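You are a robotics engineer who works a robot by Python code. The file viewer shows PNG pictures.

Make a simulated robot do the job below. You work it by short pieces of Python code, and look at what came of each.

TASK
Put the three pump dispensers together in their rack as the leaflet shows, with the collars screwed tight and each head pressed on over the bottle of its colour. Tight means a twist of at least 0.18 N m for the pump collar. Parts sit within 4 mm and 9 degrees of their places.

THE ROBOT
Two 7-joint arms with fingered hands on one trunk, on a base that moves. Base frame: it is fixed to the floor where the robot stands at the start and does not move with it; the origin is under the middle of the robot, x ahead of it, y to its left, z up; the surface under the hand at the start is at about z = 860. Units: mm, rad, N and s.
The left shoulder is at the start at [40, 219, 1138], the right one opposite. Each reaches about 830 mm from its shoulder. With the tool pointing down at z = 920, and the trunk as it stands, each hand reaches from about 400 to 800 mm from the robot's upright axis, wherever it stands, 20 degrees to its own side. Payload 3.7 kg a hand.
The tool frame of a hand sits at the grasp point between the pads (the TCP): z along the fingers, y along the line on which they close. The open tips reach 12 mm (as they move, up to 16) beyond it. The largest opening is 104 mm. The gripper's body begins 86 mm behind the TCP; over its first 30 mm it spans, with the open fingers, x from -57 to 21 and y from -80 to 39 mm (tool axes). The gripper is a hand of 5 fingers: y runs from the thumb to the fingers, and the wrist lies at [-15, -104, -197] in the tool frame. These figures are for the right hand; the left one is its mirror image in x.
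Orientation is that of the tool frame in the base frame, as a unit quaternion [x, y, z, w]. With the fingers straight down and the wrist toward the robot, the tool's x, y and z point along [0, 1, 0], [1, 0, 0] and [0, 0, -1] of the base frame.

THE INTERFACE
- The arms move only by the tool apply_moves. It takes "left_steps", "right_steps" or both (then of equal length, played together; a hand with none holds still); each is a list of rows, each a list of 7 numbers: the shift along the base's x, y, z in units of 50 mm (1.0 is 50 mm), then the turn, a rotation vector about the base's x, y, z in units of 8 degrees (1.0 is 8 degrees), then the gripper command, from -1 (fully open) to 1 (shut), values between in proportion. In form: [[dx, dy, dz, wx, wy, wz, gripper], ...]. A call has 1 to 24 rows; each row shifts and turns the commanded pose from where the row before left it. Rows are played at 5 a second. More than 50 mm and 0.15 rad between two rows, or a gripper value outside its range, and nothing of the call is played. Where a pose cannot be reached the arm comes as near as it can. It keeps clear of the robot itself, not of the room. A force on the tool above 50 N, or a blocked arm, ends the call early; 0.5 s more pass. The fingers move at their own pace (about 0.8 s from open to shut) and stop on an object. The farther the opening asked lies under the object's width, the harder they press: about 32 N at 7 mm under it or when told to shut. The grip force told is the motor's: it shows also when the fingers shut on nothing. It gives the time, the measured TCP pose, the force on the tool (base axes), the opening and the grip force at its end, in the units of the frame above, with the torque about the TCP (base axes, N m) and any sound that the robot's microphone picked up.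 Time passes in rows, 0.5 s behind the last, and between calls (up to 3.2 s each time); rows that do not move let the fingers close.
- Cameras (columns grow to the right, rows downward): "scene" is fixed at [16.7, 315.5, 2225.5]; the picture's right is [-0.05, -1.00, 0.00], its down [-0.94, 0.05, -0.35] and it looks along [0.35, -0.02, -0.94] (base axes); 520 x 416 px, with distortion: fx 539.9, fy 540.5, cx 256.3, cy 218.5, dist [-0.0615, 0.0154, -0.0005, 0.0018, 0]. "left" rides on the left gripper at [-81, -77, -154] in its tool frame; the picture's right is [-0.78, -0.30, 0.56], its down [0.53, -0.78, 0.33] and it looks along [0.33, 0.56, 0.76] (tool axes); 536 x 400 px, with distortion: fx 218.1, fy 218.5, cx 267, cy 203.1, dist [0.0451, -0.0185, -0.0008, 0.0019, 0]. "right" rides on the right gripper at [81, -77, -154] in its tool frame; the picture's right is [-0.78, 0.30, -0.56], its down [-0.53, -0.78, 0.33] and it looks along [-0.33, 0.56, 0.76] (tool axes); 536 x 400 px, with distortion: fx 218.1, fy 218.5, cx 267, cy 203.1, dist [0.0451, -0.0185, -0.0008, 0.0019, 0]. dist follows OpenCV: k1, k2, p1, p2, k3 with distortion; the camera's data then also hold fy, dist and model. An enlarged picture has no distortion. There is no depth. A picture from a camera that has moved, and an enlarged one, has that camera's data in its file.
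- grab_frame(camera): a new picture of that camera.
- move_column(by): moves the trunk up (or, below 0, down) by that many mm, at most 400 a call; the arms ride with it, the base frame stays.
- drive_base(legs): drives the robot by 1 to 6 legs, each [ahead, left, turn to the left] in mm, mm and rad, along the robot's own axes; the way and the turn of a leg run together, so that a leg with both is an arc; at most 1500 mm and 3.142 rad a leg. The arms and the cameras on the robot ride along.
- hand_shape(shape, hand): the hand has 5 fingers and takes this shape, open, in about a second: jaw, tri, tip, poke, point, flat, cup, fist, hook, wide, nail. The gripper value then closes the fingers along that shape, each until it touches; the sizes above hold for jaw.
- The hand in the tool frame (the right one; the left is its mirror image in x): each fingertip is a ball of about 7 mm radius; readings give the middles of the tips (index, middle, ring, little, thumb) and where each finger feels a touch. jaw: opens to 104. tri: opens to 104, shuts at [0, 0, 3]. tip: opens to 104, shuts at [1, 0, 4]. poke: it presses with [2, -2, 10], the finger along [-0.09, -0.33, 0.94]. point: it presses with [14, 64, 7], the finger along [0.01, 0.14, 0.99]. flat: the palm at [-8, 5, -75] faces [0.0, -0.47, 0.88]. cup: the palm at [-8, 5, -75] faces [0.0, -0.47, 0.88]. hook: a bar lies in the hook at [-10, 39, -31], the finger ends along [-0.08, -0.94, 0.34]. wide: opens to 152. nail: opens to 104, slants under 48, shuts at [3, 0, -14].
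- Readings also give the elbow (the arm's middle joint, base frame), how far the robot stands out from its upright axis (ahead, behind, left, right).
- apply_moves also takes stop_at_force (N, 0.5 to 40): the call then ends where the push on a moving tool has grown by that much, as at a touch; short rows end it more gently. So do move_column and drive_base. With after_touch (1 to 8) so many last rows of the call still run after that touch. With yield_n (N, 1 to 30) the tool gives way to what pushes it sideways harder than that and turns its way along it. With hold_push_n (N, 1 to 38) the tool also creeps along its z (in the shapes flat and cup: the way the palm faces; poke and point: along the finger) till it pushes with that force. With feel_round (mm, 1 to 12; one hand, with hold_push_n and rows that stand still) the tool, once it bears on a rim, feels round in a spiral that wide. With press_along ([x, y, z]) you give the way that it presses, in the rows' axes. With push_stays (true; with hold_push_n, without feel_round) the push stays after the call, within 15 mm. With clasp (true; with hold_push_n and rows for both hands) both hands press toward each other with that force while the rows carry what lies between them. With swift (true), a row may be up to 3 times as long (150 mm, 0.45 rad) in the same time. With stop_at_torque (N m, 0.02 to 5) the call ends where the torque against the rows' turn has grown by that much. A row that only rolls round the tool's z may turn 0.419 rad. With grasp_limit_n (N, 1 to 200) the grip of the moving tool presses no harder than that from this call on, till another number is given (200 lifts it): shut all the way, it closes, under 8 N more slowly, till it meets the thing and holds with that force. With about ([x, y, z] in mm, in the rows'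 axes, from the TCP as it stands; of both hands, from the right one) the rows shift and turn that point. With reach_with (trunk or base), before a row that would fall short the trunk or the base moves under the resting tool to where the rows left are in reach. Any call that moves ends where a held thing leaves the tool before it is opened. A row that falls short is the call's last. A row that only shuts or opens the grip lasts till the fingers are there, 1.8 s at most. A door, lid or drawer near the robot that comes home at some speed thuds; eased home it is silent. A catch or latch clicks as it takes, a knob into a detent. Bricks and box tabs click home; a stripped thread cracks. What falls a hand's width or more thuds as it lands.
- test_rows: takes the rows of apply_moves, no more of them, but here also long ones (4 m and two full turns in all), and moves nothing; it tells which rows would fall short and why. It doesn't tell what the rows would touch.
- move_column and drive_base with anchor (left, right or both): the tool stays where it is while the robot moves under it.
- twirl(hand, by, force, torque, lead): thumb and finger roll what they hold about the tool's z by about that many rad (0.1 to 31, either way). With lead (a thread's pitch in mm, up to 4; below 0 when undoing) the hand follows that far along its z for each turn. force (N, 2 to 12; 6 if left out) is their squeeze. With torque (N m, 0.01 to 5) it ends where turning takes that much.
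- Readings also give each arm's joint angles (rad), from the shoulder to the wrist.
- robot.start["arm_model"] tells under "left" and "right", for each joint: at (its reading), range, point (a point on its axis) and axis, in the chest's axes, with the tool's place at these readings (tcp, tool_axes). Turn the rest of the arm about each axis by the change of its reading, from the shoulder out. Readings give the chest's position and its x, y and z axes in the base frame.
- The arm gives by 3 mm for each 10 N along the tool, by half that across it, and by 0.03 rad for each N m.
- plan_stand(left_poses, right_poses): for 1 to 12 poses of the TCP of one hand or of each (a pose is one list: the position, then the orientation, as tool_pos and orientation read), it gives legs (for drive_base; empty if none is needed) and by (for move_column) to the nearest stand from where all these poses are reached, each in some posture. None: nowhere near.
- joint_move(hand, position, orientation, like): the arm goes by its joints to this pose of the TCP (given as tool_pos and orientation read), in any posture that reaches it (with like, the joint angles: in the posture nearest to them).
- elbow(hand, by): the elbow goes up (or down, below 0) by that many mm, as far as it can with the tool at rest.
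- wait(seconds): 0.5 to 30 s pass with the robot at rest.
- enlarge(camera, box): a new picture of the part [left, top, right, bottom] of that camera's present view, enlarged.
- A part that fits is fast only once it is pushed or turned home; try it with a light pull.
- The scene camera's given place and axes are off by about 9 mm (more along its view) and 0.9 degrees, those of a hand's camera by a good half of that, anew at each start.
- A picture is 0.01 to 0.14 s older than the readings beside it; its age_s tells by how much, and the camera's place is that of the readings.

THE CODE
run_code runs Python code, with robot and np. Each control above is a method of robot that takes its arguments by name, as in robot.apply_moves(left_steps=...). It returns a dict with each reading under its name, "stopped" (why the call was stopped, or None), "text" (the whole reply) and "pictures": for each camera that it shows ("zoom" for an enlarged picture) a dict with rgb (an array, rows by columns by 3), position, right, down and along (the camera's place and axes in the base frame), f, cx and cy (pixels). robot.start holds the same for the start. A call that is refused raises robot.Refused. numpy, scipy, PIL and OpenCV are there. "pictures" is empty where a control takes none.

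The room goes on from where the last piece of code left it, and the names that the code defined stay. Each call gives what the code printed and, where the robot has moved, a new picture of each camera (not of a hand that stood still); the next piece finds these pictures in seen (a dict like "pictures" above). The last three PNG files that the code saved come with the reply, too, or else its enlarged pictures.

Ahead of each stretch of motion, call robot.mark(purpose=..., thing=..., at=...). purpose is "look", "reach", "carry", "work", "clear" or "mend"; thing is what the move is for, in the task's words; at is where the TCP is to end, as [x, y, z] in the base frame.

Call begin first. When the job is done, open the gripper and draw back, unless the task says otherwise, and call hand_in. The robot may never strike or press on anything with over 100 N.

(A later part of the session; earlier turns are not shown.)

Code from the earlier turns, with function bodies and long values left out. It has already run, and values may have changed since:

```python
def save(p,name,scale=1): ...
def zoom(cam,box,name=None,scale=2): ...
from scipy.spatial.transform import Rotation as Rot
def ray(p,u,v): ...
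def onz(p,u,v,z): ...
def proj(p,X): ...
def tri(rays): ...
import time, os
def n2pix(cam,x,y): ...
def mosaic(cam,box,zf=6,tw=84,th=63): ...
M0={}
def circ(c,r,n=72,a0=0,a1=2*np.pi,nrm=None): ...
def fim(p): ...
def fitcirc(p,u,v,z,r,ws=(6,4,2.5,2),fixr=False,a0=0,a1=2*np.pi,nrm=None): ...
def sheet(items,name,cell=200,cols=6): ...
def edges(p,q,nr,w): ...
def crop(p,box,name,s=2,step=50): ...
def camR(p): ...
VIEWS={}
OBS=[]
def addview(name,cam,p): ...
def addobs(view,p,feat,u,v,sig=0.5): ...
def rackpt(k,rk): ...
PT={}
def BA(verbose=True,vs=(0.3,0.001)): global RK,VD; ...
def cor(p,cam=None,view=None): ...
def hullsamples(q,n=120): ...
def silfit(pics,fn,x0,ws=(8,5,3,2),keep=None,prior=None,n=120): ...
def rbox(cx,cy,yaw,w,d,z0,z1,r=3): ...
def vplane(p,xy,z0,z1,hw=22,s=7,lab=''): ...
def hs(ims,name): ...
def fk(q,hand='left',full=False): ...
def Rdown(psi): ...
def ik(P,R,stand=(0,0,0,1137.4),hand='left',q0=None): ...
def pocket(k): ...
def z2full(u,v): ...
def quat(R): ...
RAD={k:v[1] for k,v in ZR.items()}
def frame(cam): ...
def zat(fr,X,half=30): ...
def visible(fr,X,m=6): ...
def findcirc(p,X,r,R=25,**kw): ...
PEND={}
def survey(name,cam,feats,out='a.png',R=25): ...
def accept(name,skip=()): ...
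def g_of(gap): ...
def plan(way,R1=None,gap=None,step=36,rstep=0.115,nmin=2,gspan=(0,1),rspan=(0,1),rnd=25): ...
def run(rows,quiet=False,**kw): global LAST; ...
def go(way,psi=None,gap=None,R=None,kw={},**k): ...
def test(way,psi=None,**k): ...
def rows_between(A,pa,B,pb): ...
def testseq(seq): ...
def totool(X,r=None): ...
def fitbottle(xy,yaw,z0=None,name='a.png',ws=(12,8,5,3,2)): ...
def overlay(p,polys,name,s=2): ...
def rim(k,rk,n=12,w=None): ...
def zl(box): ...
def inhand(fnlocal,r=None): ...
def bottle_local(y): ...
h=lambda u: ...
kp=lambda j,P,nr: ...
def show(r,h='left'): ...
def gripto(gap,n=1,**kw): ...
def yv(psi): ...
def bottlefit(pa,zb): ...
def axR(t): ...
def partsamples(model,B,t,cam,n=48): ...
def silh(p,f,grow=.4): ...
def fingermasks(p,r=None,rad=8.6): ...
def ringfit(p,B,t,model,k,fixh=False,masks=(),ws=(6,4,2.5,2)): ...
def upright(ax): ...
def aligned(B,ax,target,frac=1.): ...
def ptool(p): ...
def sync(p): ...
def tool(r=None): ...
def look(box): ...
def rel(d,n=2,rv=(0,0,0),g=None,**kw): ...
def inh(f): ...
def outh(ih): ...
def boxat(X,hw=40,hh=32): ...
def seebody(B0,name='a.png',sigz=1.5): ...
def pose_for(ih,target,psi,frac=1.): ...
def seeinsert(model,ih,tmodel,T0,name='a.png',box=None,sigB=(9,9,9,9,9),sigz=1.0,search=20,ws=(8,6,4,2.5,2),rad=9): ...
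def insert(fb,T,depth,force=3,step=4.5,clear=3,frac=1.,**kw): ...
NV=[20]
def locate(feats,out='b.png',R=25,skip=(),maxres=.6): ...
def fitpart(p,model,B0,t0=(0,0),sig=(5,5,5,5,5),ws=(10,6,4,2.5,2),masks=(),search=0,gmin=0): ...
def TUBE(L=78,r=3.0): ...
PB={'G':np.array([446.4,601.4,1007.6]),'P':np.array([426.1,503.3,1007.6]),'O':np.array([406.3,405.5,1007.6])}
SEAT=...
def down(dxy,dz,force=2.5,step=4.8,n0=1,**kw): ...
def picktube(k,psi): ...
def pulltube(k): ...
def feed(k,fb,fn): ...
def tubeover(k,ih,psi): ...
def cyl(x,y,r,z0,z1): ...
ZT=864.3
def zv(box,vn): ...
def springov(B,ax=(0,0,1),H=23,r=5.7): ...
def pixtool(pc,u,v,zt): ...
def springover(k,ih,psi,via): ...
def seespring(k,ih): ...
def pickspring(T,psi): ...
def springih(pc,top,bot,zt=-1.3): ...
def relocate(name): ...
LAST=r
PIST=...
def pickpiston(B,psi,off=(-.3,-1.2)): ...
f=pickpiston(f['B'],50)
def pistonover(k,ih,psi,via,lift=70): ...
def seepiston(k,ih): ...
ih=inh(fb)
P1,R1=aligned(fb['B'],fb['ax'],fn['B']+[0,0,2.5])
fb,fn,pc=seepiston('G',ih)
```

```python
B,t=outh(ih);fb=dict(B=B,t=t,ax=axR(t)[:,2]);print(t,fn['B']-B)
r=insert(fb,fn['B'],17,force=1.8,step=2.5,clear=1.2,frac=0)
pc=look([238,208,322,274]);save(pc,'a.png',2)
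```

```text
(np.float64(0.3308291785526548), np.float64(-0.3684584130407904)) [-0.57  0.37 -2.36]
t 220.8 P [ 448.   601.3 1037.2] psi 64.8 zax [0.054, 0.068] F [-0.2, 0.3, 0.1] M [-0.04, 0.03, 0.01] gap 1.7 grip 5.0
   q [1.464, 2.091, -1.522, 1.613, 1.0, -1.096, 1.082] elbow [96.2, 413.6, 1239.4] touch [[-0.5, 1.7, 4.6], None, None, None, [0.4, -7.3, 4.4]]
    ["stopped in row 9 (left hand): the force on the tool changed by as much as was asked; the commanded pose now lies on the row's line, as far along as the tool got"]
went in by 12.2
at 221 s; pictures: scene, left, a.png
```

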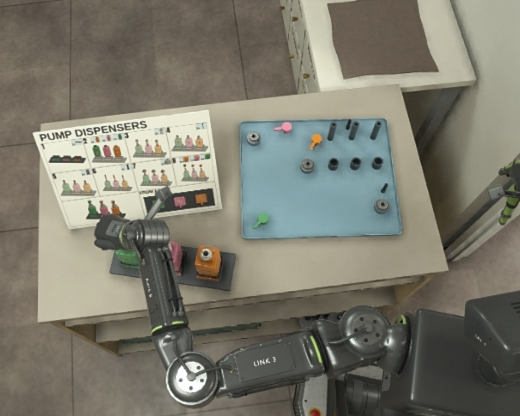

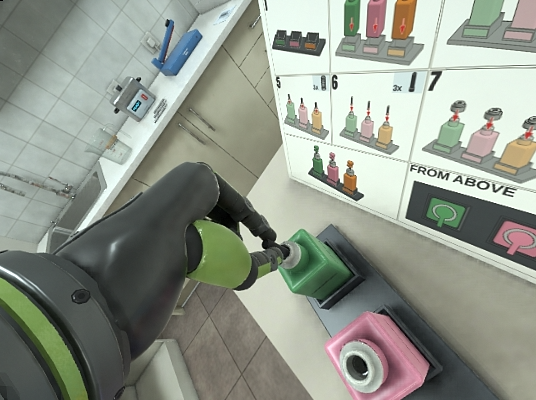

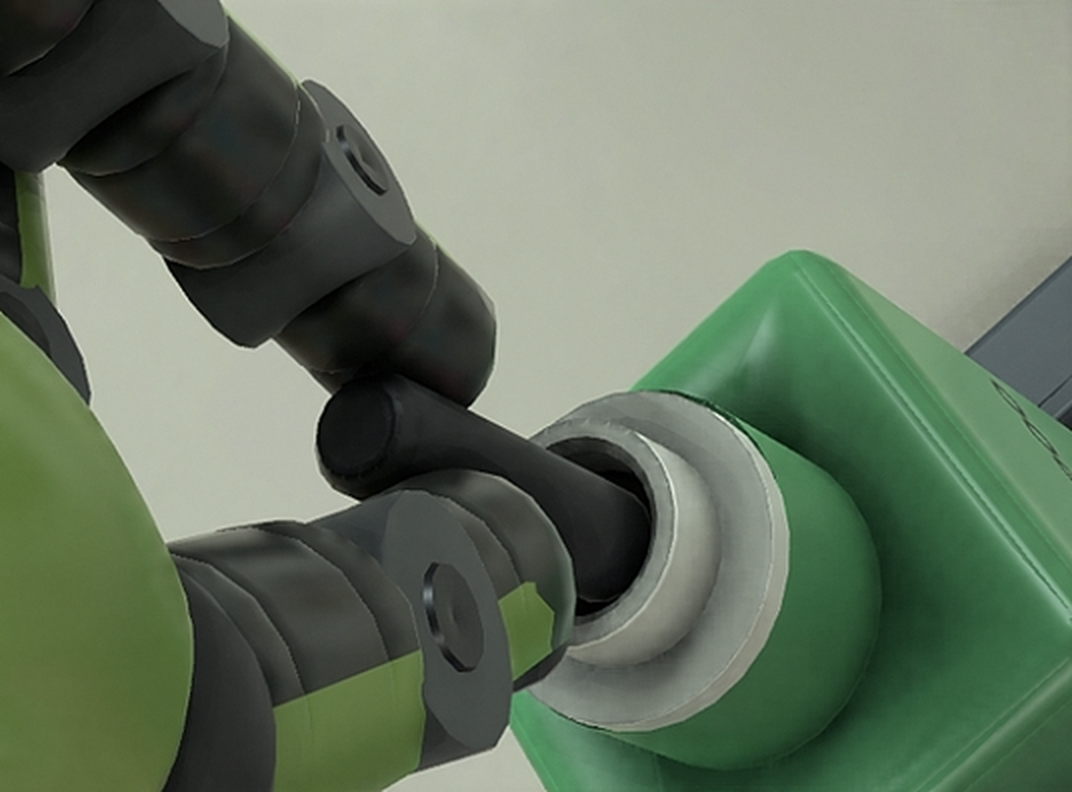

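```python
def seestem(k,name='c.png'):
    pc=look(boxat(PB[k]+[0,0,14],42,33));fm=fingermasks(pc,rad=8.3)
    STEM=dict(cyl=[(4.76,-32,-2.3),(3.4,-2.3,0)],rings=[(4.76,-2.8),(3.36,0)],sides=[(4.76,-30,-2.8)])
    fs=dict(B=PB[k]+[0,0,33],t=(0,0),model=dict(cyl=[(6,-33,0)]))
    fn=fitpart(pc,SEAT,PB[k],sig=(5,5,3,.05,.05),masks=fm+silh(pc,fs),search=40,ws=(6,4,2.5,2))
    fs=fitpart(pc,STEM,fn['B']+[0,0,33],masks=fm,sig=(3,3,2,4,4),search=12,ws=(14,10,6,4,2.5,2))
    print('body',fn['B'],'stem top rel',fs['B']-fn['B'],fs['t'],'%.2f %.2f'%(fn['res'],fs['res']));overlay(pc,[fs['q'],fn['q']],name,1);return fs,fn
robot.mark(purpose='clear',thing='piston',at=[448,601,1070])
r=gripto(26,1,quiet=True)
fs,fn=seestem('G')
robot.mark(purpose='reach',thing='piston',at=[603,-75,904])
P,R=tool();c=np.r_[PT['p2'][:2],0]
r=go([P+[0,0,36],[540,330,1060],c+[0,70,980],c+[0,0,955],c+[0,0,926]],0,gap=24,rnd=[12,80,40,15],rspan=(.06,.8))
vn=locate(['hO','c2'])
def seetraypiston(k,vn):
    pc=zv(boxat(np.r_[PT[k][:2],888],40,30),vn);fm=fingermasks(pc,rad=8.3)
    f=fitpart(pc,PIST,np.r_[PT[k][:2],ZT],masks=fm,sig=(3,3,1,.1,.1),search=25,ws=(6,4,2.5,2));print(f['B'],f['res'],PT[k]);overlay(pc,[f['q']],'a.png');return f
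f=seetraypiston('p2',vn)
```

```text
body [ 449.03  600.1  1009.4 ] stem top rel [ 0.9   0.6  31.74] [1.29 0.83] 0.24 0.17
t 227.7 P [599.8 -76.9 926.3] psi 0.4 zax [-0.0, 0.006] F [-0.2, 0.3, -1.0] M [-0.02, -0.03, -0.01] gap 24.2 grip 0.1
   q [1.262, 0.705, -1.511, 1.911, 0.653, -1.471, 1.52] elbow [438.7, 222.6, 1149.5] touch None
hO d [16.41 10.32] r 14.00 e 0.59
c2 d [ -7.71 -10.39] r 5.57 e 0.71
left29 skipped ['c2'] view shift [3.43 4.17 1.44] [-0.31  0.3  -0.14] tool [596.53 -76.52 920.91]
[599.36 -75.53 864.25] 0.22075196053995877 [603.86 -76.04 908.3 ]
at 228 s; pictures: scene, left, c.png, b.png, a.png
```

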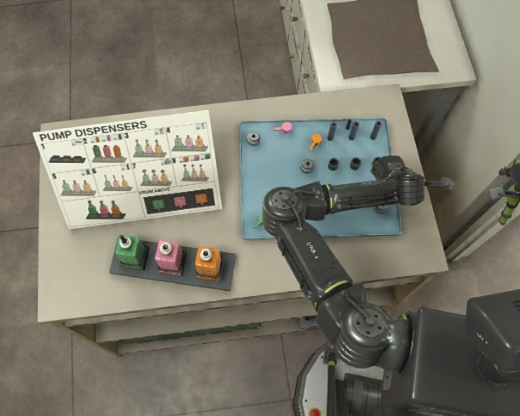

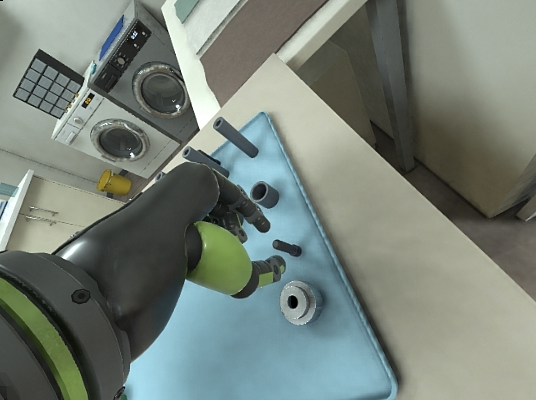

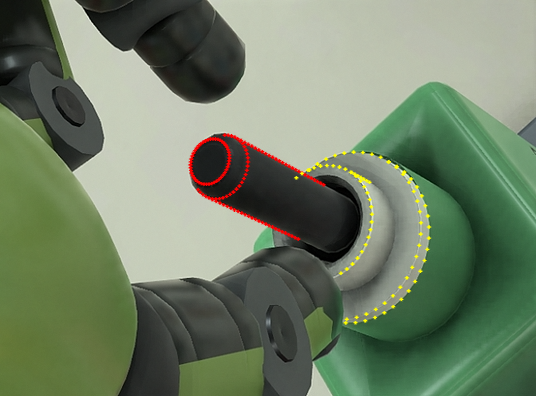

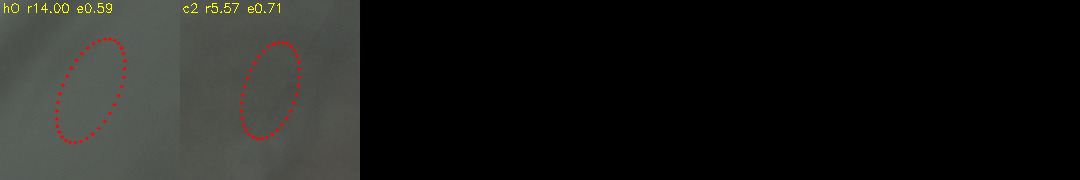

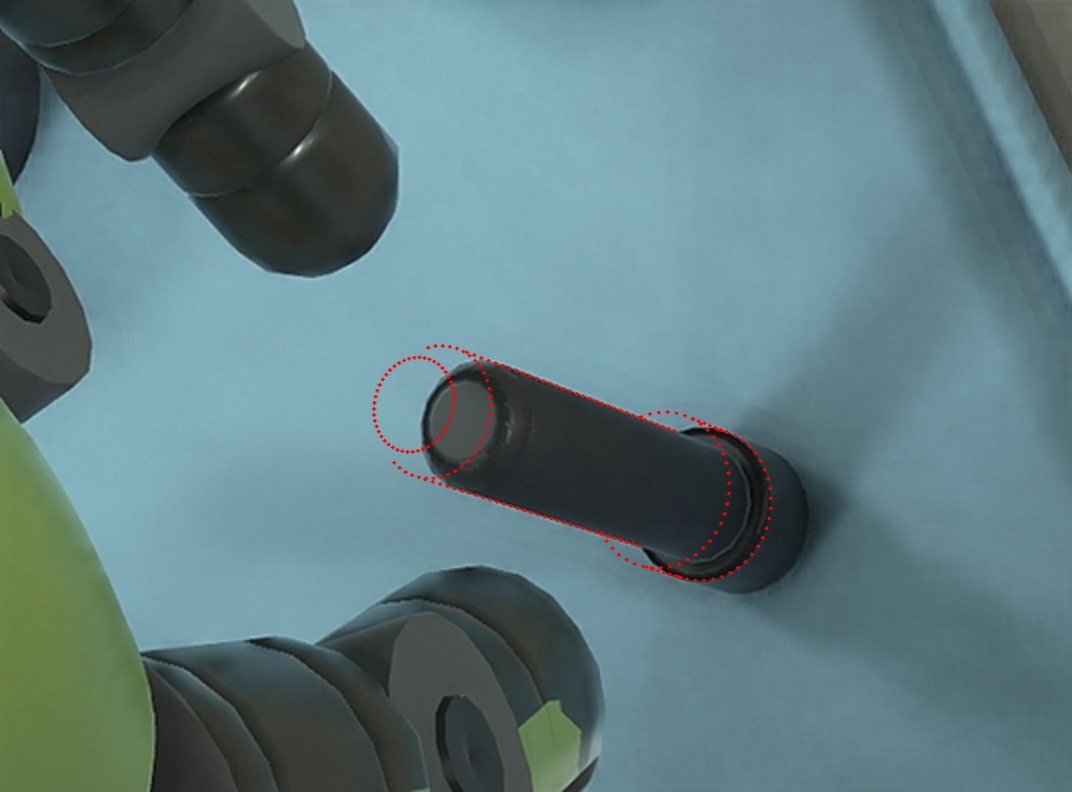

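```python
OBS[:]=[o for o in OBS if o[0]!='left29'];VIEWS.pop('left29');BA(verbose=False,vs=(0.8,0.0015))
def locate(feats,out='b.png',R=25,skip=(),maxres=.45):
    NV[0]+=1;name='left%d'%NV[0];survey(name,'left',feats,out,R)
    bad=[k for k,(p,f) in PEND[name][1].items() if f['res']>maxres or abs(f['r']/RAD[k[0]]-1)>(.025 if k[0]=='h' else .07) or np.linalg.norm(f['c']-PT[k])>3.3]+list(skip)
    accept(name,skip=bad);BA(verbose=False,vs=(0.8,0.0015));print('skipped',bad);relocate(name);return name
vn=locate(['c3','p2'])
f=seetraypiston('p2',vn)
```

```text
c3 d [0.   0.16] r 5.62 e 0.13
p2 d [ 0.06 -0.18] r 4.74 e 0.15
skipped []
[ 0.08  0.03  0.13  0.   -0.   -0.  ] [601.26 -76.21 925.97]
[604.36 -75.67 864.36] 0.18579139125905292 [603.97 -75.93 907.67]
at 228 s; pictures: b.png, a.png
```

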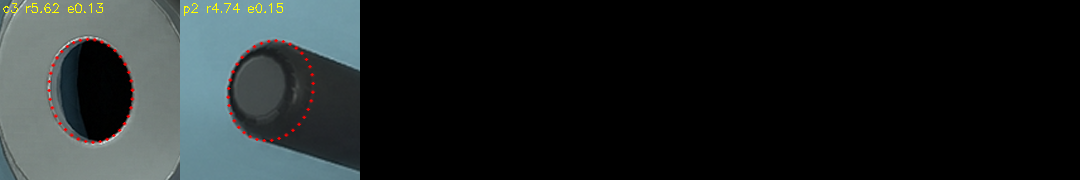

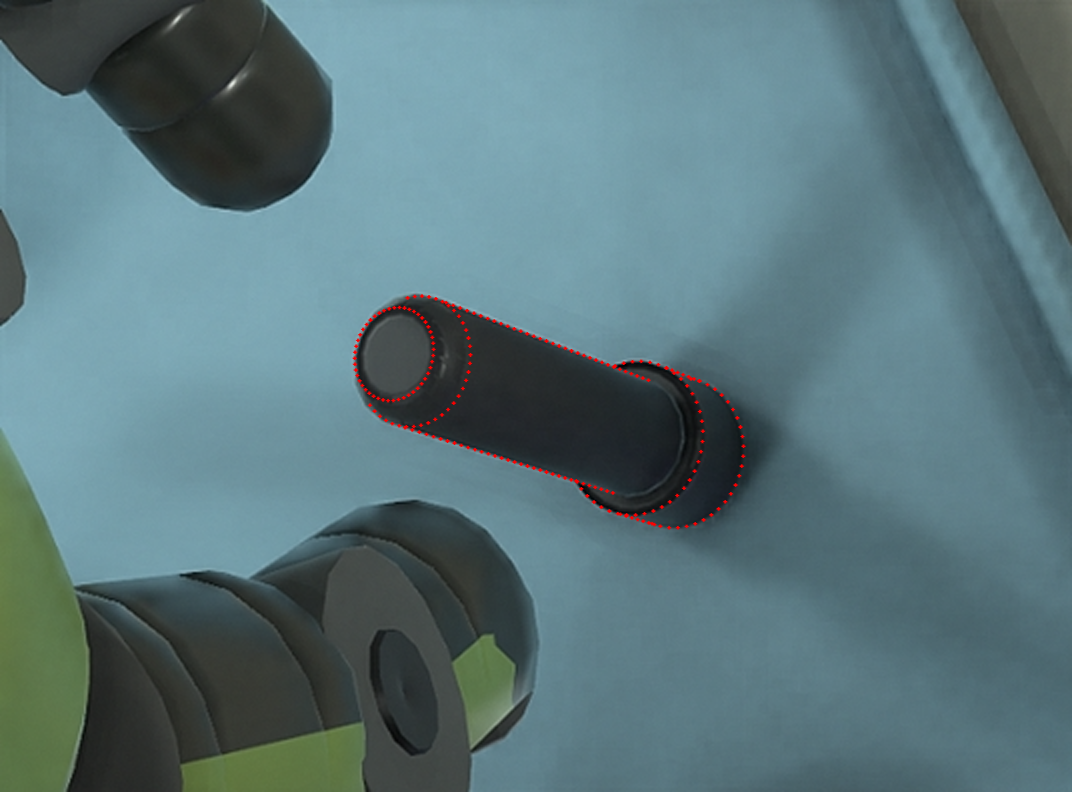

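```python
f=pickpiston(f['B'],0,off=(.3,-1.6));os.replace('a.png','b.png')
if f['res']<.45 and np.linalg.norm(f['t'])<5 and sum(t is not None for t in (LAST['left_touch'] or []))==2:
    ih=inh(f)
    fb,fn,pc=pistonover('P',ih,65,np.array([560,220,1065.]))
```

```text
t 229.0 P [606.3 -76.7 904.6] psi -0.0 zax [-0.003, -0.003] F [-0.2, 0.0, -0.2] M [-0.01, -0.01, -0.04] gap 24.2 grip 0.0
   q [1.229, 0.702, -1.539, 1.866, 0.616, -1.4, 1.524] elbow [439.3, 227.1, 1141.8] touch None
t 230.7 P [606.3 -76.6 904.8] psi -0.0 zax [-0.003, -0.003] F [0.3, -0.7, 0.3] M [-0.01, -0.03, -0.03] gap 3.2 grip 4.9
   q [1.23, 0.702, -1.539, 1.866, 0.616, -1.4, 1.524] elbow [440.7, 223.4, 1140.6] touch [[1.4, 3.5, 4.2], None, None, None, [0.6, -4.5, 3.4]]
[[-0.5, 9.2, 4.6], [7.9, -3.5, -52.9], [25.2, -7.6, -60.1], [35.8, -7.1, -66.4], [-0.2, -10.7, 3.0]]
[606.26 -74.42 864.58] [-0.17  2.35] 0.2675172756900497 [ 1.31 -1.79 39.16] [ 1.32 -0.34  2.19]
t 235.6 P [ 426.2  503.2 1053.6] psi 65.0 zax [0.02, 0.036] F [0.6, -0.7, -0.1] M [0.01, 0.0, 0.01] gap 3.1 grip 4.7
   q [1.496, 2.176, -1.459, 1.991, 0.977, -1.365, 1.269] elbow [67.3, 408.9, 1238.5] touch [[0.7, 3.8, 4.5], None, None, None, [0.8, -5.3, 4.0]]
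part [ 425.13  504.01 1013.92] tilt [ 0.47 -0.27] res 0.35 in tool [ 1.38 -1.29 39.16]
target [ 426.6   501.34 1007.91] res 0.28 offset [ 1.47 -2.67 -6.01]
at 236 s; pictures: scene, left, b.png, a.png
```

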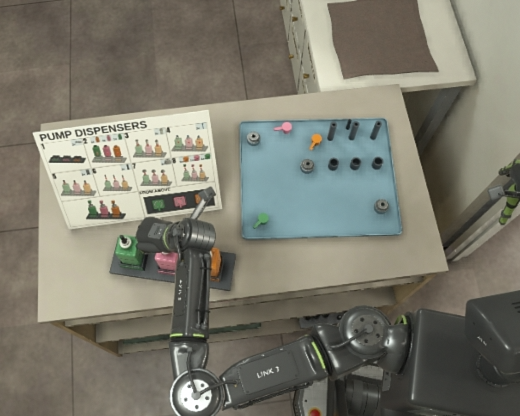

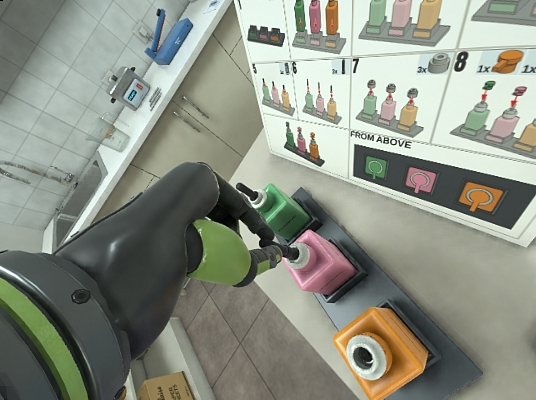

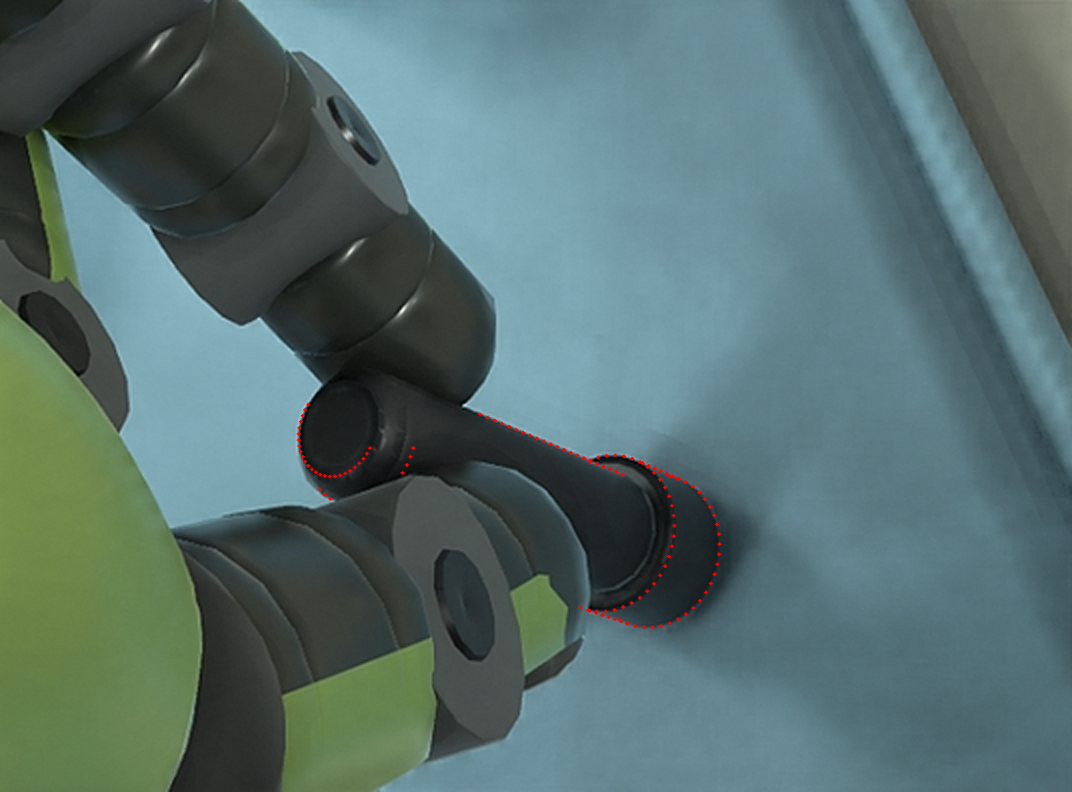

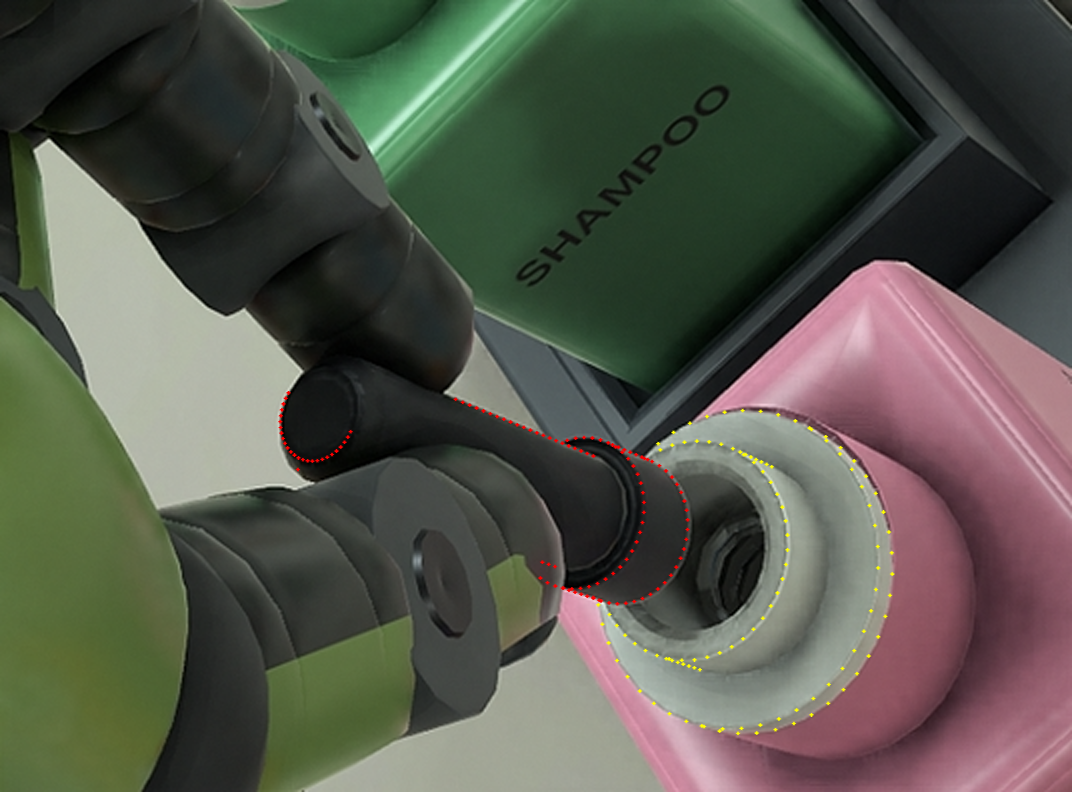

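```python
def along(f,pc,dz):
    d=f['B']-pc['position'];g=dict(f);g['B']=f['B']+d*dz/abs(d[2]);return g
def settle(k,fb,fn,model,tm=SEAT,clear=2.5,box=[238,208,322,274],T0=None):
    ih=inh(fb);P1,R1=aligned(fb['B'],fb['ax'],fn['B']+[0,0,clear])
    r=go(P1,R=R1,step=6,rstep=.04)
    pc=look(box);fm=fingermasks(pc,rad=8.3);B,t=outh(ih);fb=dict(B=B,t=t,ax=axR(t)[:,2],model=model)
    fn=fitpart(pc,tm,fn['B'],sig=(5,5,3,.05,.05),masks=fm+silh(pc,fb,.7),search=40,ws=(6,4,2.5,2))
    L,_=partsamples(model,B,t,pc['position']);print('tilt',np.round(t,2),'target',fn['B'],'res %.2f'%fn['res'],'offset',fn['B']-B)
    overlay(pc,[L@axR(t).T+B,fn['q']],'a.png');return fb,fn,pc
fb=along(fb,pc,.6)
fb,fn,pc=settle('P',fb,fn,PIST)
```

```text
t 236.5 P [ 429.6  501.4 1050.3] psi 65.0 zax [0.008, 0.029] F [0.1, -0.3, 0.3] M [-0.02, -0.02, 0.03] gap 3.1 grip 5.0
   q [1.492, 2.164, -1.461, 1.984, 0.984, -1.374, 1.272] elbow [74.2, 411.5, 1239.1] touch [[1.0, 4.4, 4.1], None, None, None, [0.7, -5.0, 4.0]]
tilt [0.03 0.24] target [ 427.43  501.88 1007.95] res 0.24 offset [-0.34  0.16 -3.18]
at 237 s; pictures: scene, a.png
```

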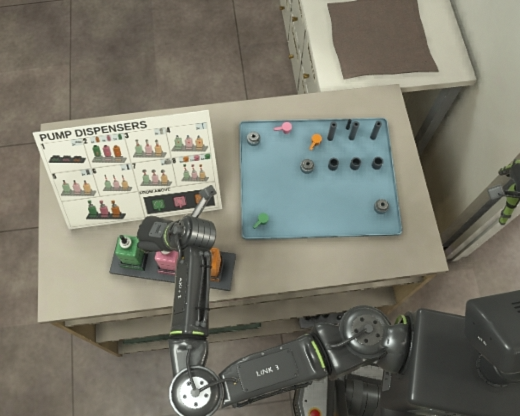

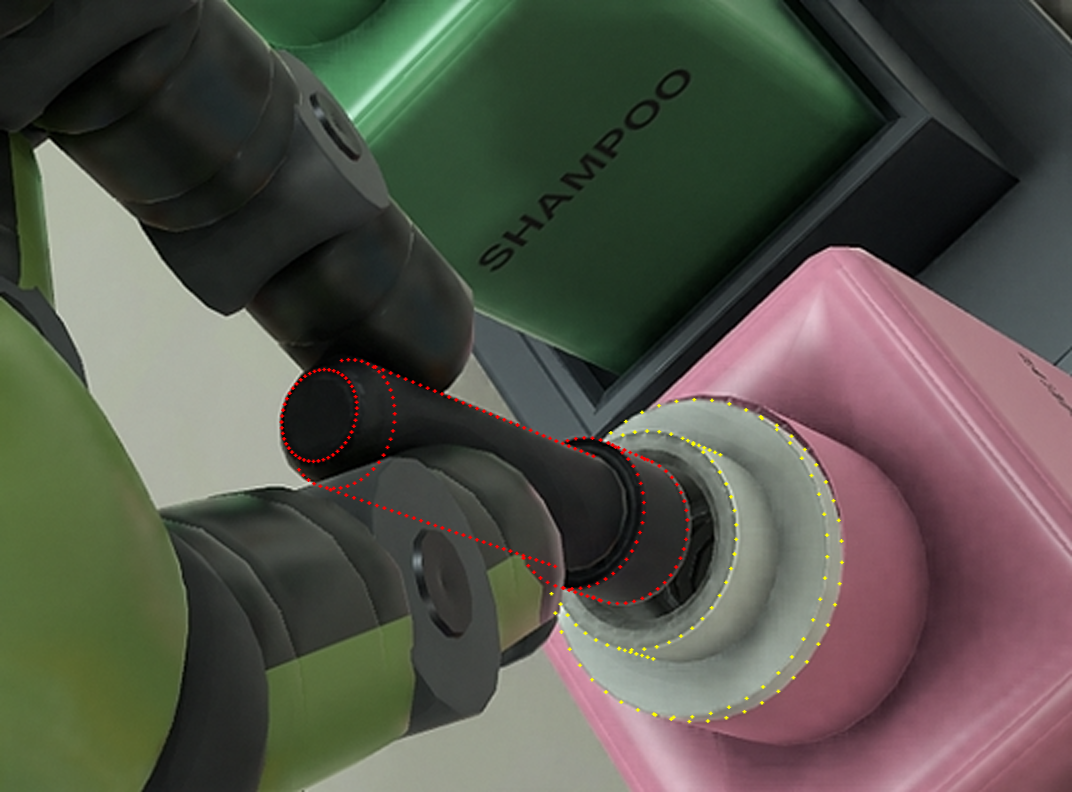

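```python
r=insert(fb,fn['B'],17,force=1.8,step=2.5,clear=1.2,frac=0)
pc=look([238,208,322,274]);save(pc,'a.png',1)
st=(68,-98,-14.7,1222)
for psi in (-45,-35,-30,45,55):
    for z in (904,990):
        q,e,m=ik((808,-1,z),Rdown(psi),st,q0=[1.3,.6,-1.4,1.1,.8,-1.1,1]);print(psi,z,q,'%.1f %.2f'%(e,m))
print(PT['p3'],PT['t1'],PT['t2'],PT['t3'])
```

```text
t 238.9 P [ 428.5  500.5 1033.6] psi 65.0 zax [0.008, 0.029] F [0.1, 0.6, 1.4] M [-0.02, 0.01, 0.0] gap 3.1 grip 5.0
   q [1.487, 2.168, -1.518, 1.99, 0.955, -1.326, 1.309] elbow [72.2, 407.8, 1237.9] touch [[1.3, 3.8, 4.2], None, None, None, [1.1, -5.6, 3.0]]
    ["stopped in row 9 (left hand): the force on the tool changed by as much as was asked; the commanded pose now lies on the row's line, as far along as the tool got"]
went in by 14.1
-45 904 [ 1.17  0.42 -0.81  0.55  1.25 -1.   -0.64] 0.0 0.52
-45 990 [ 1.31  0.51 -0.96  0.7   1.34 -1.11 -0.48] 0.0 0.67
-35 904 [ 1.15  0.49 -0.95  0.72  1.2  -0.93 -0.29] 0.0 0.69
-35 990 [ 1.3   0.55 -1.03  0.84  1.24 -1.06 -0.18] 0.0 0.81
-30 904 [ 1.14  0.5  -0.97  0.78  1.12 -0.92 -0.12] 0.0 0.74
-30 990 [ 1.3   0.57 -1.06  0.89  1.19 -1.05 -0.03] 0.0 0.86
45 904 [ 1.29  0.2  -1.25  0.51  0.56 -1.33  1.44] 0.0 0.47
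45 990 [ 1.47  0.29 -1.45  0.67  0.8  -1.47  1.46] 0.0 0.54
55 904 [ 1.33  0.02 -1.06  0.15  0.39 -1.29  1.48] 3.2 0.12
55 990 [ 1.47  0.15 -1.37  0.43  0.72 -1.5   1.51] 0.0 0.39
[808.43  -1.53 907.67] [777.6   52.45 951.  ] [776.01  -9.49 951.  ] [774.47 -71.43 951.  ]
at 239 s; pictures: scene, left, a.png
```

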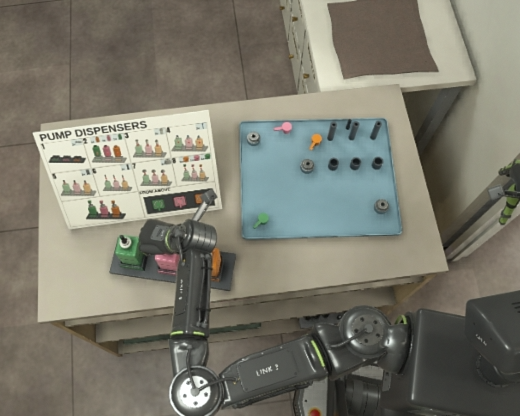

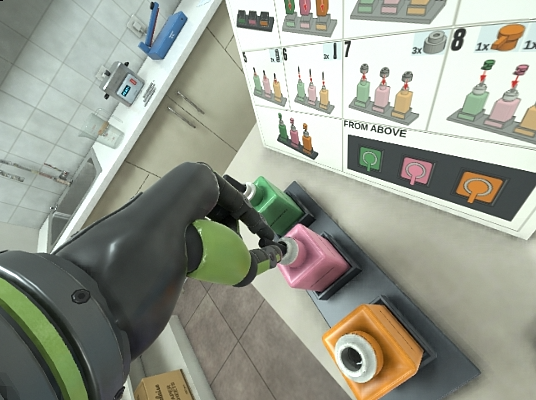

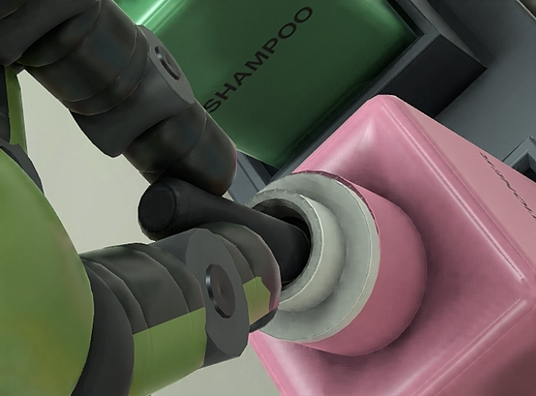

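```python
C0={c:cor(M0[c],view=c+'0' if c!='scene' else None) for c in M0}
crop(C0['scene'],[1850,700,2050,990],'b.png',3,25)
Pr=np.array(robot.start['right_tool_pos']);Rr=Rot.from_quat(robot.start['right_orientation']).as_matrix()
for a,b in (((1158,568),(728,946)),((1162,540),(778,903)),((1165,500),(865,850))):
    X,e=tri([ray(C0['scene'],a[0]/.6,a[1]/.6),ray(C0['right'],b[0]*2,b[1]*2)]);print((X-Pr)@Rr,e)
# thumb centre line in the pinch, taken in the plane x=0
for q in ((480,560),(400,560),(220,600)):
    P,R=tool();o,d=ray(pc,h(q[0]),h(q[1]));ot=(o-P)@R;dt=d@R;print([(ot+dt*(x-ot[0])/dt[0]).round(0) for x in(0,-5)])
p,f=PEND['left23'][1]['p3'];pv=cor(p,view='left23')
f=fitpart(pv,PIST,np.r_[PT['p3'][:2],ZT],sig=(3,3,.2,.1,.1),search=15,ws=(6,4,2.5,2));print(f['B'],f['res']);P3=f['B'].copy();overlay(pv,[f['q']],'a.png',1)
```

```text
[  2.59 -62.94  -3.71] [0.7664740392409116, 0.7664740392407526]
[  3.65 -52.   -22.96] [1.9512722845695776, 1.9512722845695514]
[  7.16 -39.59 -54.38] [4.796930075411356, 4.796930075411378]
[array([  0., -10.,   9.]), array([ -5., -14.,  -1.])]
[array([  0., -12.,  -3.]), array([ -5., -16., -13.])]
[array([  0., -19., -27.]), array([ -5., -22., -35.])]
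[808.77  -0.95 864.3 ] 0.2006757242333301
at 239 s; pictures: b.png, a.png
```

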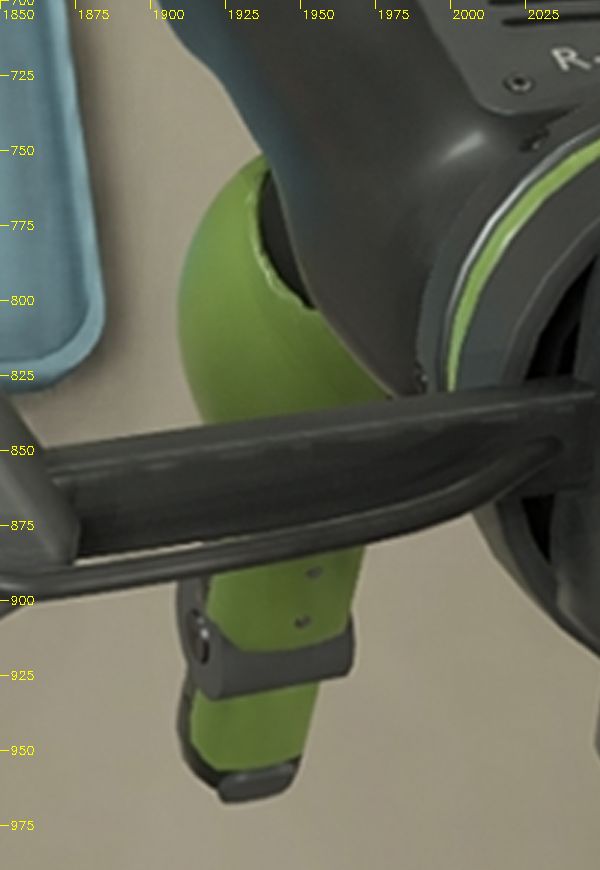

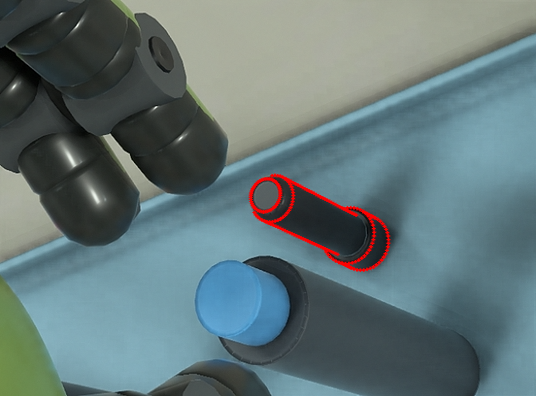

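```python
robot.mark(purpose='clear',thing='piston',at=[428,501,1072])
r=gripto(26,1,quiet=True)
fs,fn=seestem('P')
robot.mark(purpose='reach',thing='piston',at=[809,-1,906])
P,R=tool();c=np.r_[P3[:2],0]-Rdown(-47)@np.array([.3,-1,0])
rows=plan([P+[0,0,40],[560,330,1070],c+[-50,45,1015],c+[0,0,990],c+[0,0,955]],Rdown(-47),gap=21,rnd=[12,80,40,15],rspan=(.06,.92),rstep=.13)
t=robot.test_rows(left_steps=rows[:24])['text'];print(len(rows),t)
if t.startswith('every') and len(rows)<=24:
    r=run(rows)
    vn=locate(['p3','hP','hO','c2'])
    pc=zv(boxat(np.r_[P3[:2],905],60,45),vn);fm=fingermasks(pc,rad=8.3)
    L,_=partsamples(PIST,P3,(0,0),pc['position'])
    overlay(pc,[L+P3]+[circ(np.r_[PT[k][:2],940.5],9,36) for k in('t1','t2')],'a.png')
```

```text
body [ 427.77  501.91 1008.01] stem top rel [-0.36 -0.06 32.34] [0.9  0.43] 0.30 0.18
22 every row is in reach
left fingertips at the last pose, as now bent (base frame): [[821.0, -17.0, 952.0], [812.0, 7.0, 1004.0], [822.0, 20.0, 1013.0], [830.0, 28.0, 1018.0], [793.0, 13.0, 953.0]]
t 245.6 P [809.7  -1.8 957.8] psi -47.1 zax [-0.001, -0.003] F [0.0, 0.8, 1.3] M [-0.01, 0.02, -0.03] gap 19.6 grip 0.0
   q [1.346, 0.525, -1.236, 0.656, 1.613, -0.981, -0.567] elbow [469.0, 171.5, 1168.5] touch None
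p3 d [0.17 0.52] r 4.78 e 0.34
hO d [0.67 0.39] r 13.91 e 0.18
skipped []
[ 0.17 -0.25 -0.35 -0.    0.   -0.  ] [809.81  -2.09 956.97]
at 246 s; pictures: scene, left, c.png, b.png, a.png
```

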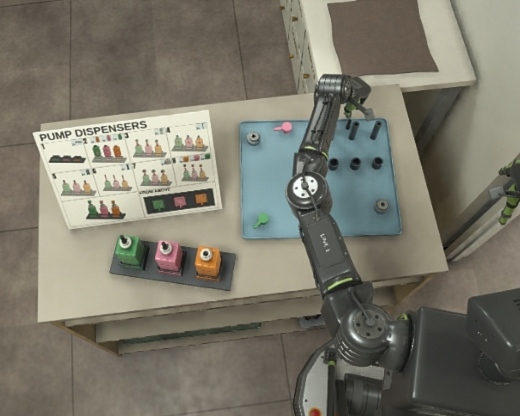

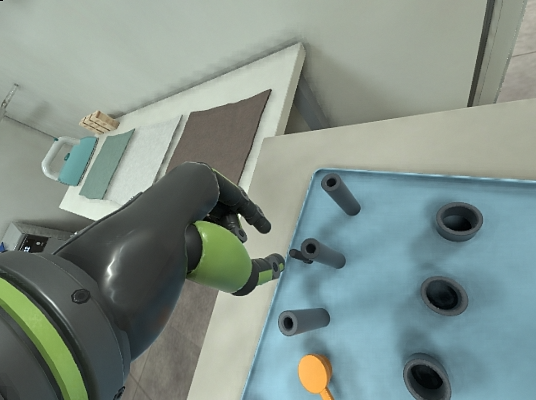

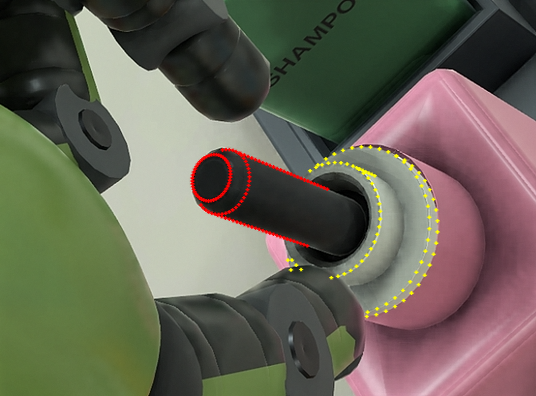

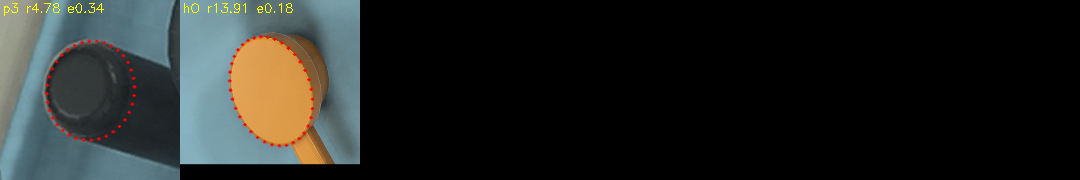

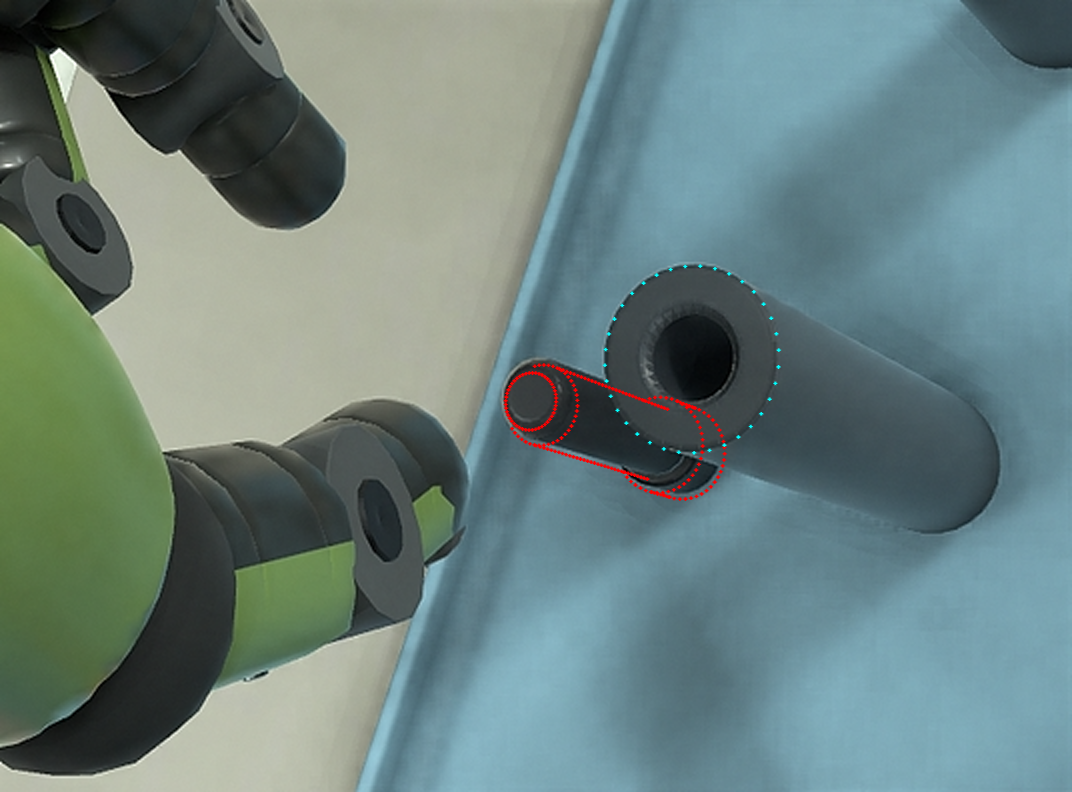

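```python
P3=P3+[.3,-.3,0]
c=np.r_[P3[:2],906.5]-Rdown(-47)@np.array([.5,-1,0])
r=go(c,-47,step=6,kw=dict(stop_at_force=2.5))
vn=locate(['hO'])
pc=zv([238,208,322,274],vn);L,_=partsamples(PIST,P3,(0,0),pc['position'])
overlay(pc,[L+P3]+[circ(np.r_[PT[k][:2],940.5],9,36) for k in('t1','t2')],'a.png');print(totool(P3+[0,0,39]))
```

```text
t 248.6 P [808.4  -2.6 906.2] psi -47.1 zax [-0.001, -0.003] F [-0.2, -0.5, -0.1] M [0.01, 0.02, -0.01] gap 19.6 grip 0.2
   q [1.292, 0.48, -1.286, 0.562, 1.696, -0.895, -0.66] elbow [463.2, 155.4, 1149.3] touch None
hO d [-0.47  0.74] r 13.95 e 0.08
skipped []
[-0.06 -0.38  0.33  0.   -0.    0.  ] [809.12  -2.63 905.24]
[ 0.91 -1.05  1.93]
at 249 s; pictures: scene, left, b.png, a.png
```

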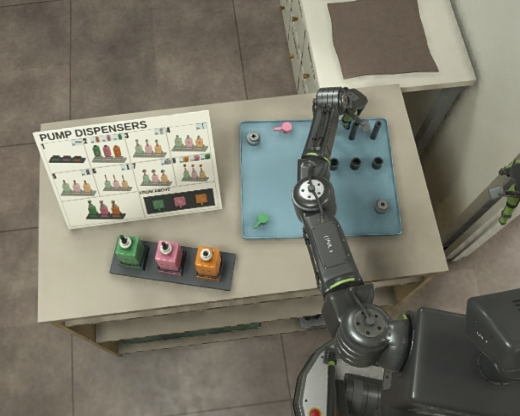

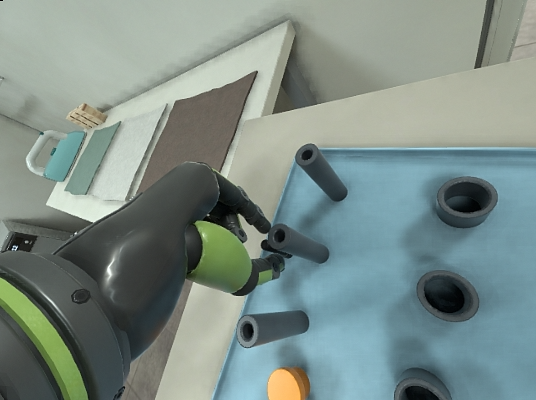

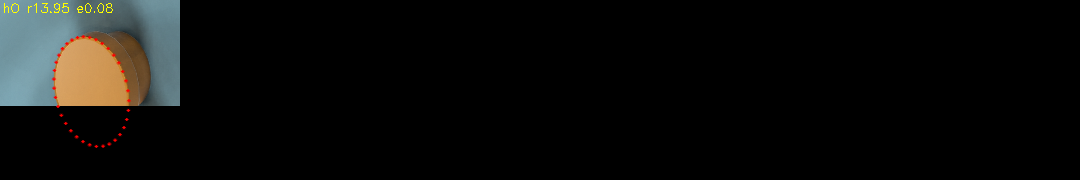

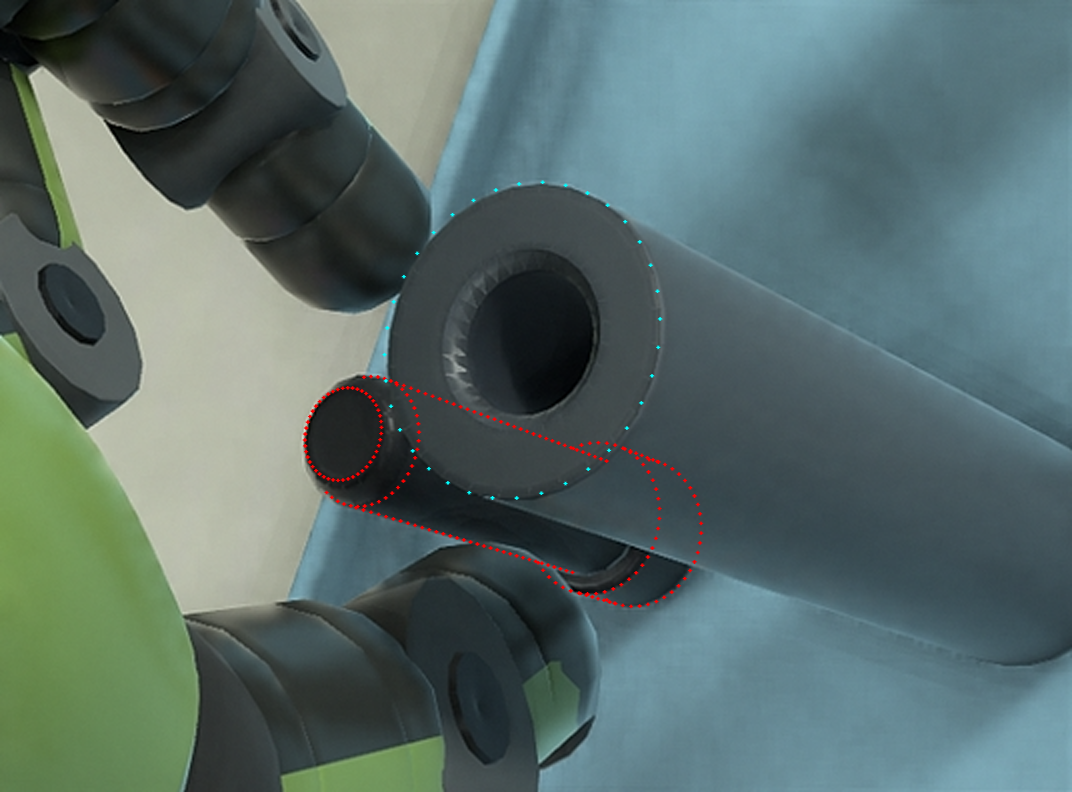

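```python
Pz=tool()[0][2]
r=gripto(0,2,grasp_limit_n=5)
pc=look([238,208,322,274]);save(pc,'b.png',1)
if sum(t is not None for t in (LAST['left_touch'] or []))==2 and r['left_finger_gap']>1:
    ih=(np.array([.9,-1.5,41.2]),np.array([0,0,-1.]))
    robot.mark(purpose='carry',thing='piston',at=[406,405,1035])
    P,R=tool();P1,R1=pose_for(ih,PB['O']+[0,0,7],52)
    rows=plan([P+[0,0,125],[600,190,1072],P1+[40,-45,16],P1+[0,0,14],P1],R1,rnd=[35,60,25,8],rspan=(.17,.93),rstep=.135,step=40)
    t=robot.test_rows(left_steps=rows[:24])['text'];print(len(rows),t)
    if t.startswith('every'):
        r=run(rows);fb,fn,pc=seepiston('O',ih)
```

```text
t 250.1 P [808.2  -2.3 906.4] psi -47.1 zax [-0.001, -0.003] F [0.7, -0.8, 0.6] M [-0.04, -0.02, -0.03] gap 0.2 grip 3.3
   q [1.292, 0.482, -1.286, 0.562, 1.696, -0.895, -0.66] elbow [463.2, 155.4, 1149.3] touch [[0.9, 5.7, 4.3], None, None, None, [0.1, -4.9, 4.2]]
at 250 s; pictures: scene, left, b.png
```

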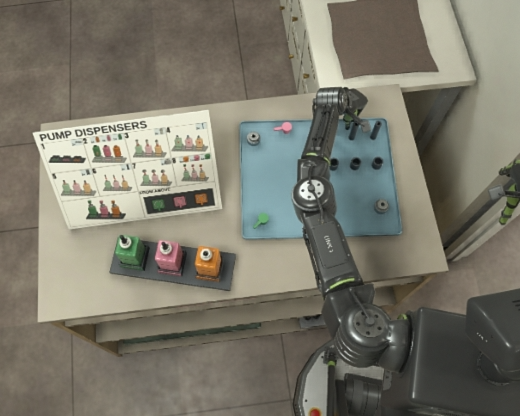

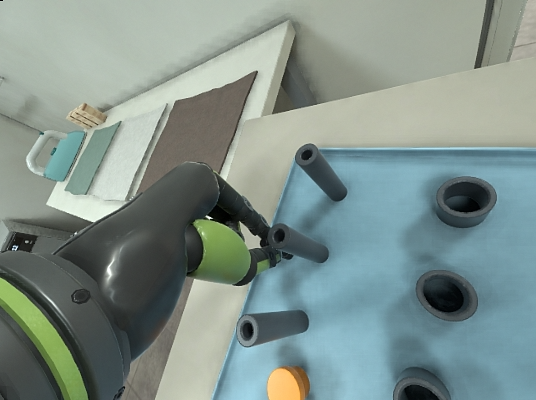

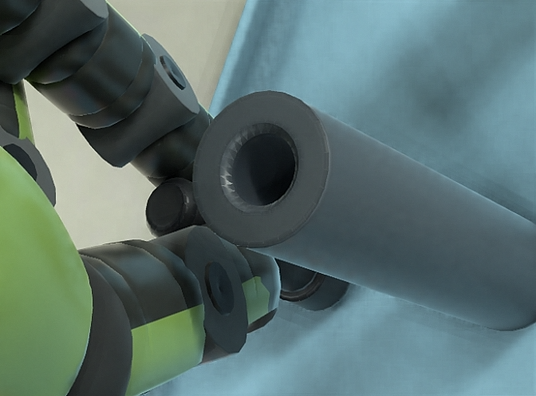

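```python
ih=(np.array([1.1,-1.2,41.2]),np.array([0,0.03,-1.]))
robot.mark(purpose='carry',thing='piston',at=[406,405,1035])
P,R=tool();P1,R1=pose_for(ih,PB['O']+[0,0,7],52)
rows=plan([P+[0,0,125],[600,190,1072],P1+[40,-45,16],P1+[0,0,14],P1],R1,rnd=[35,60,25,8],rspan=(.17,.93),rstep=.135,step=40)
t=robot.test_rows(left_steps=rows[:24])['text'];print(len(rows),t)
if t.startswith('every'):
    r=run(rows);fb,fn,pc=seepiston('O',ih)
```

```text
20 every row is in reach
left fingertips at the last pose, as now bent (base frame): [[413.0, 411.0, 1051.0], [396.0, 405.0, 1109.0], [382.0, 412.0, 1116.0], [372.0, 418.0, 1122.0], [400.0, 396.0, 1052.0]]
t 255.3 P [ 407.7  403.8 1057.1] psi 52.1 zax [0.015, 0.026] F [-0.3, 0.5, -0.5] M [0.03, 0.0, -0.02] gap 0.2 grip 3.3
   q [1.552, 2.262, -1.421, 2.325, 1.031, -1.438, 1.248] elbow [44.6, 400.3, 1221.2] touch [[1.0, 4.9, 5.4], None, None, None, [-0.1, -4.2, 4.4]]
part [ 404.62  404.25 1015.45] tilt [-0.61  1.88] res 0.43 in tool [ 2.55 -1.47 41.11]
target [ 405.81  404.51 1007.55] res 0.25 offset [ 1.18  0.26 -7.9 ]
at 255 s; pictures: scene, left, a.png
```

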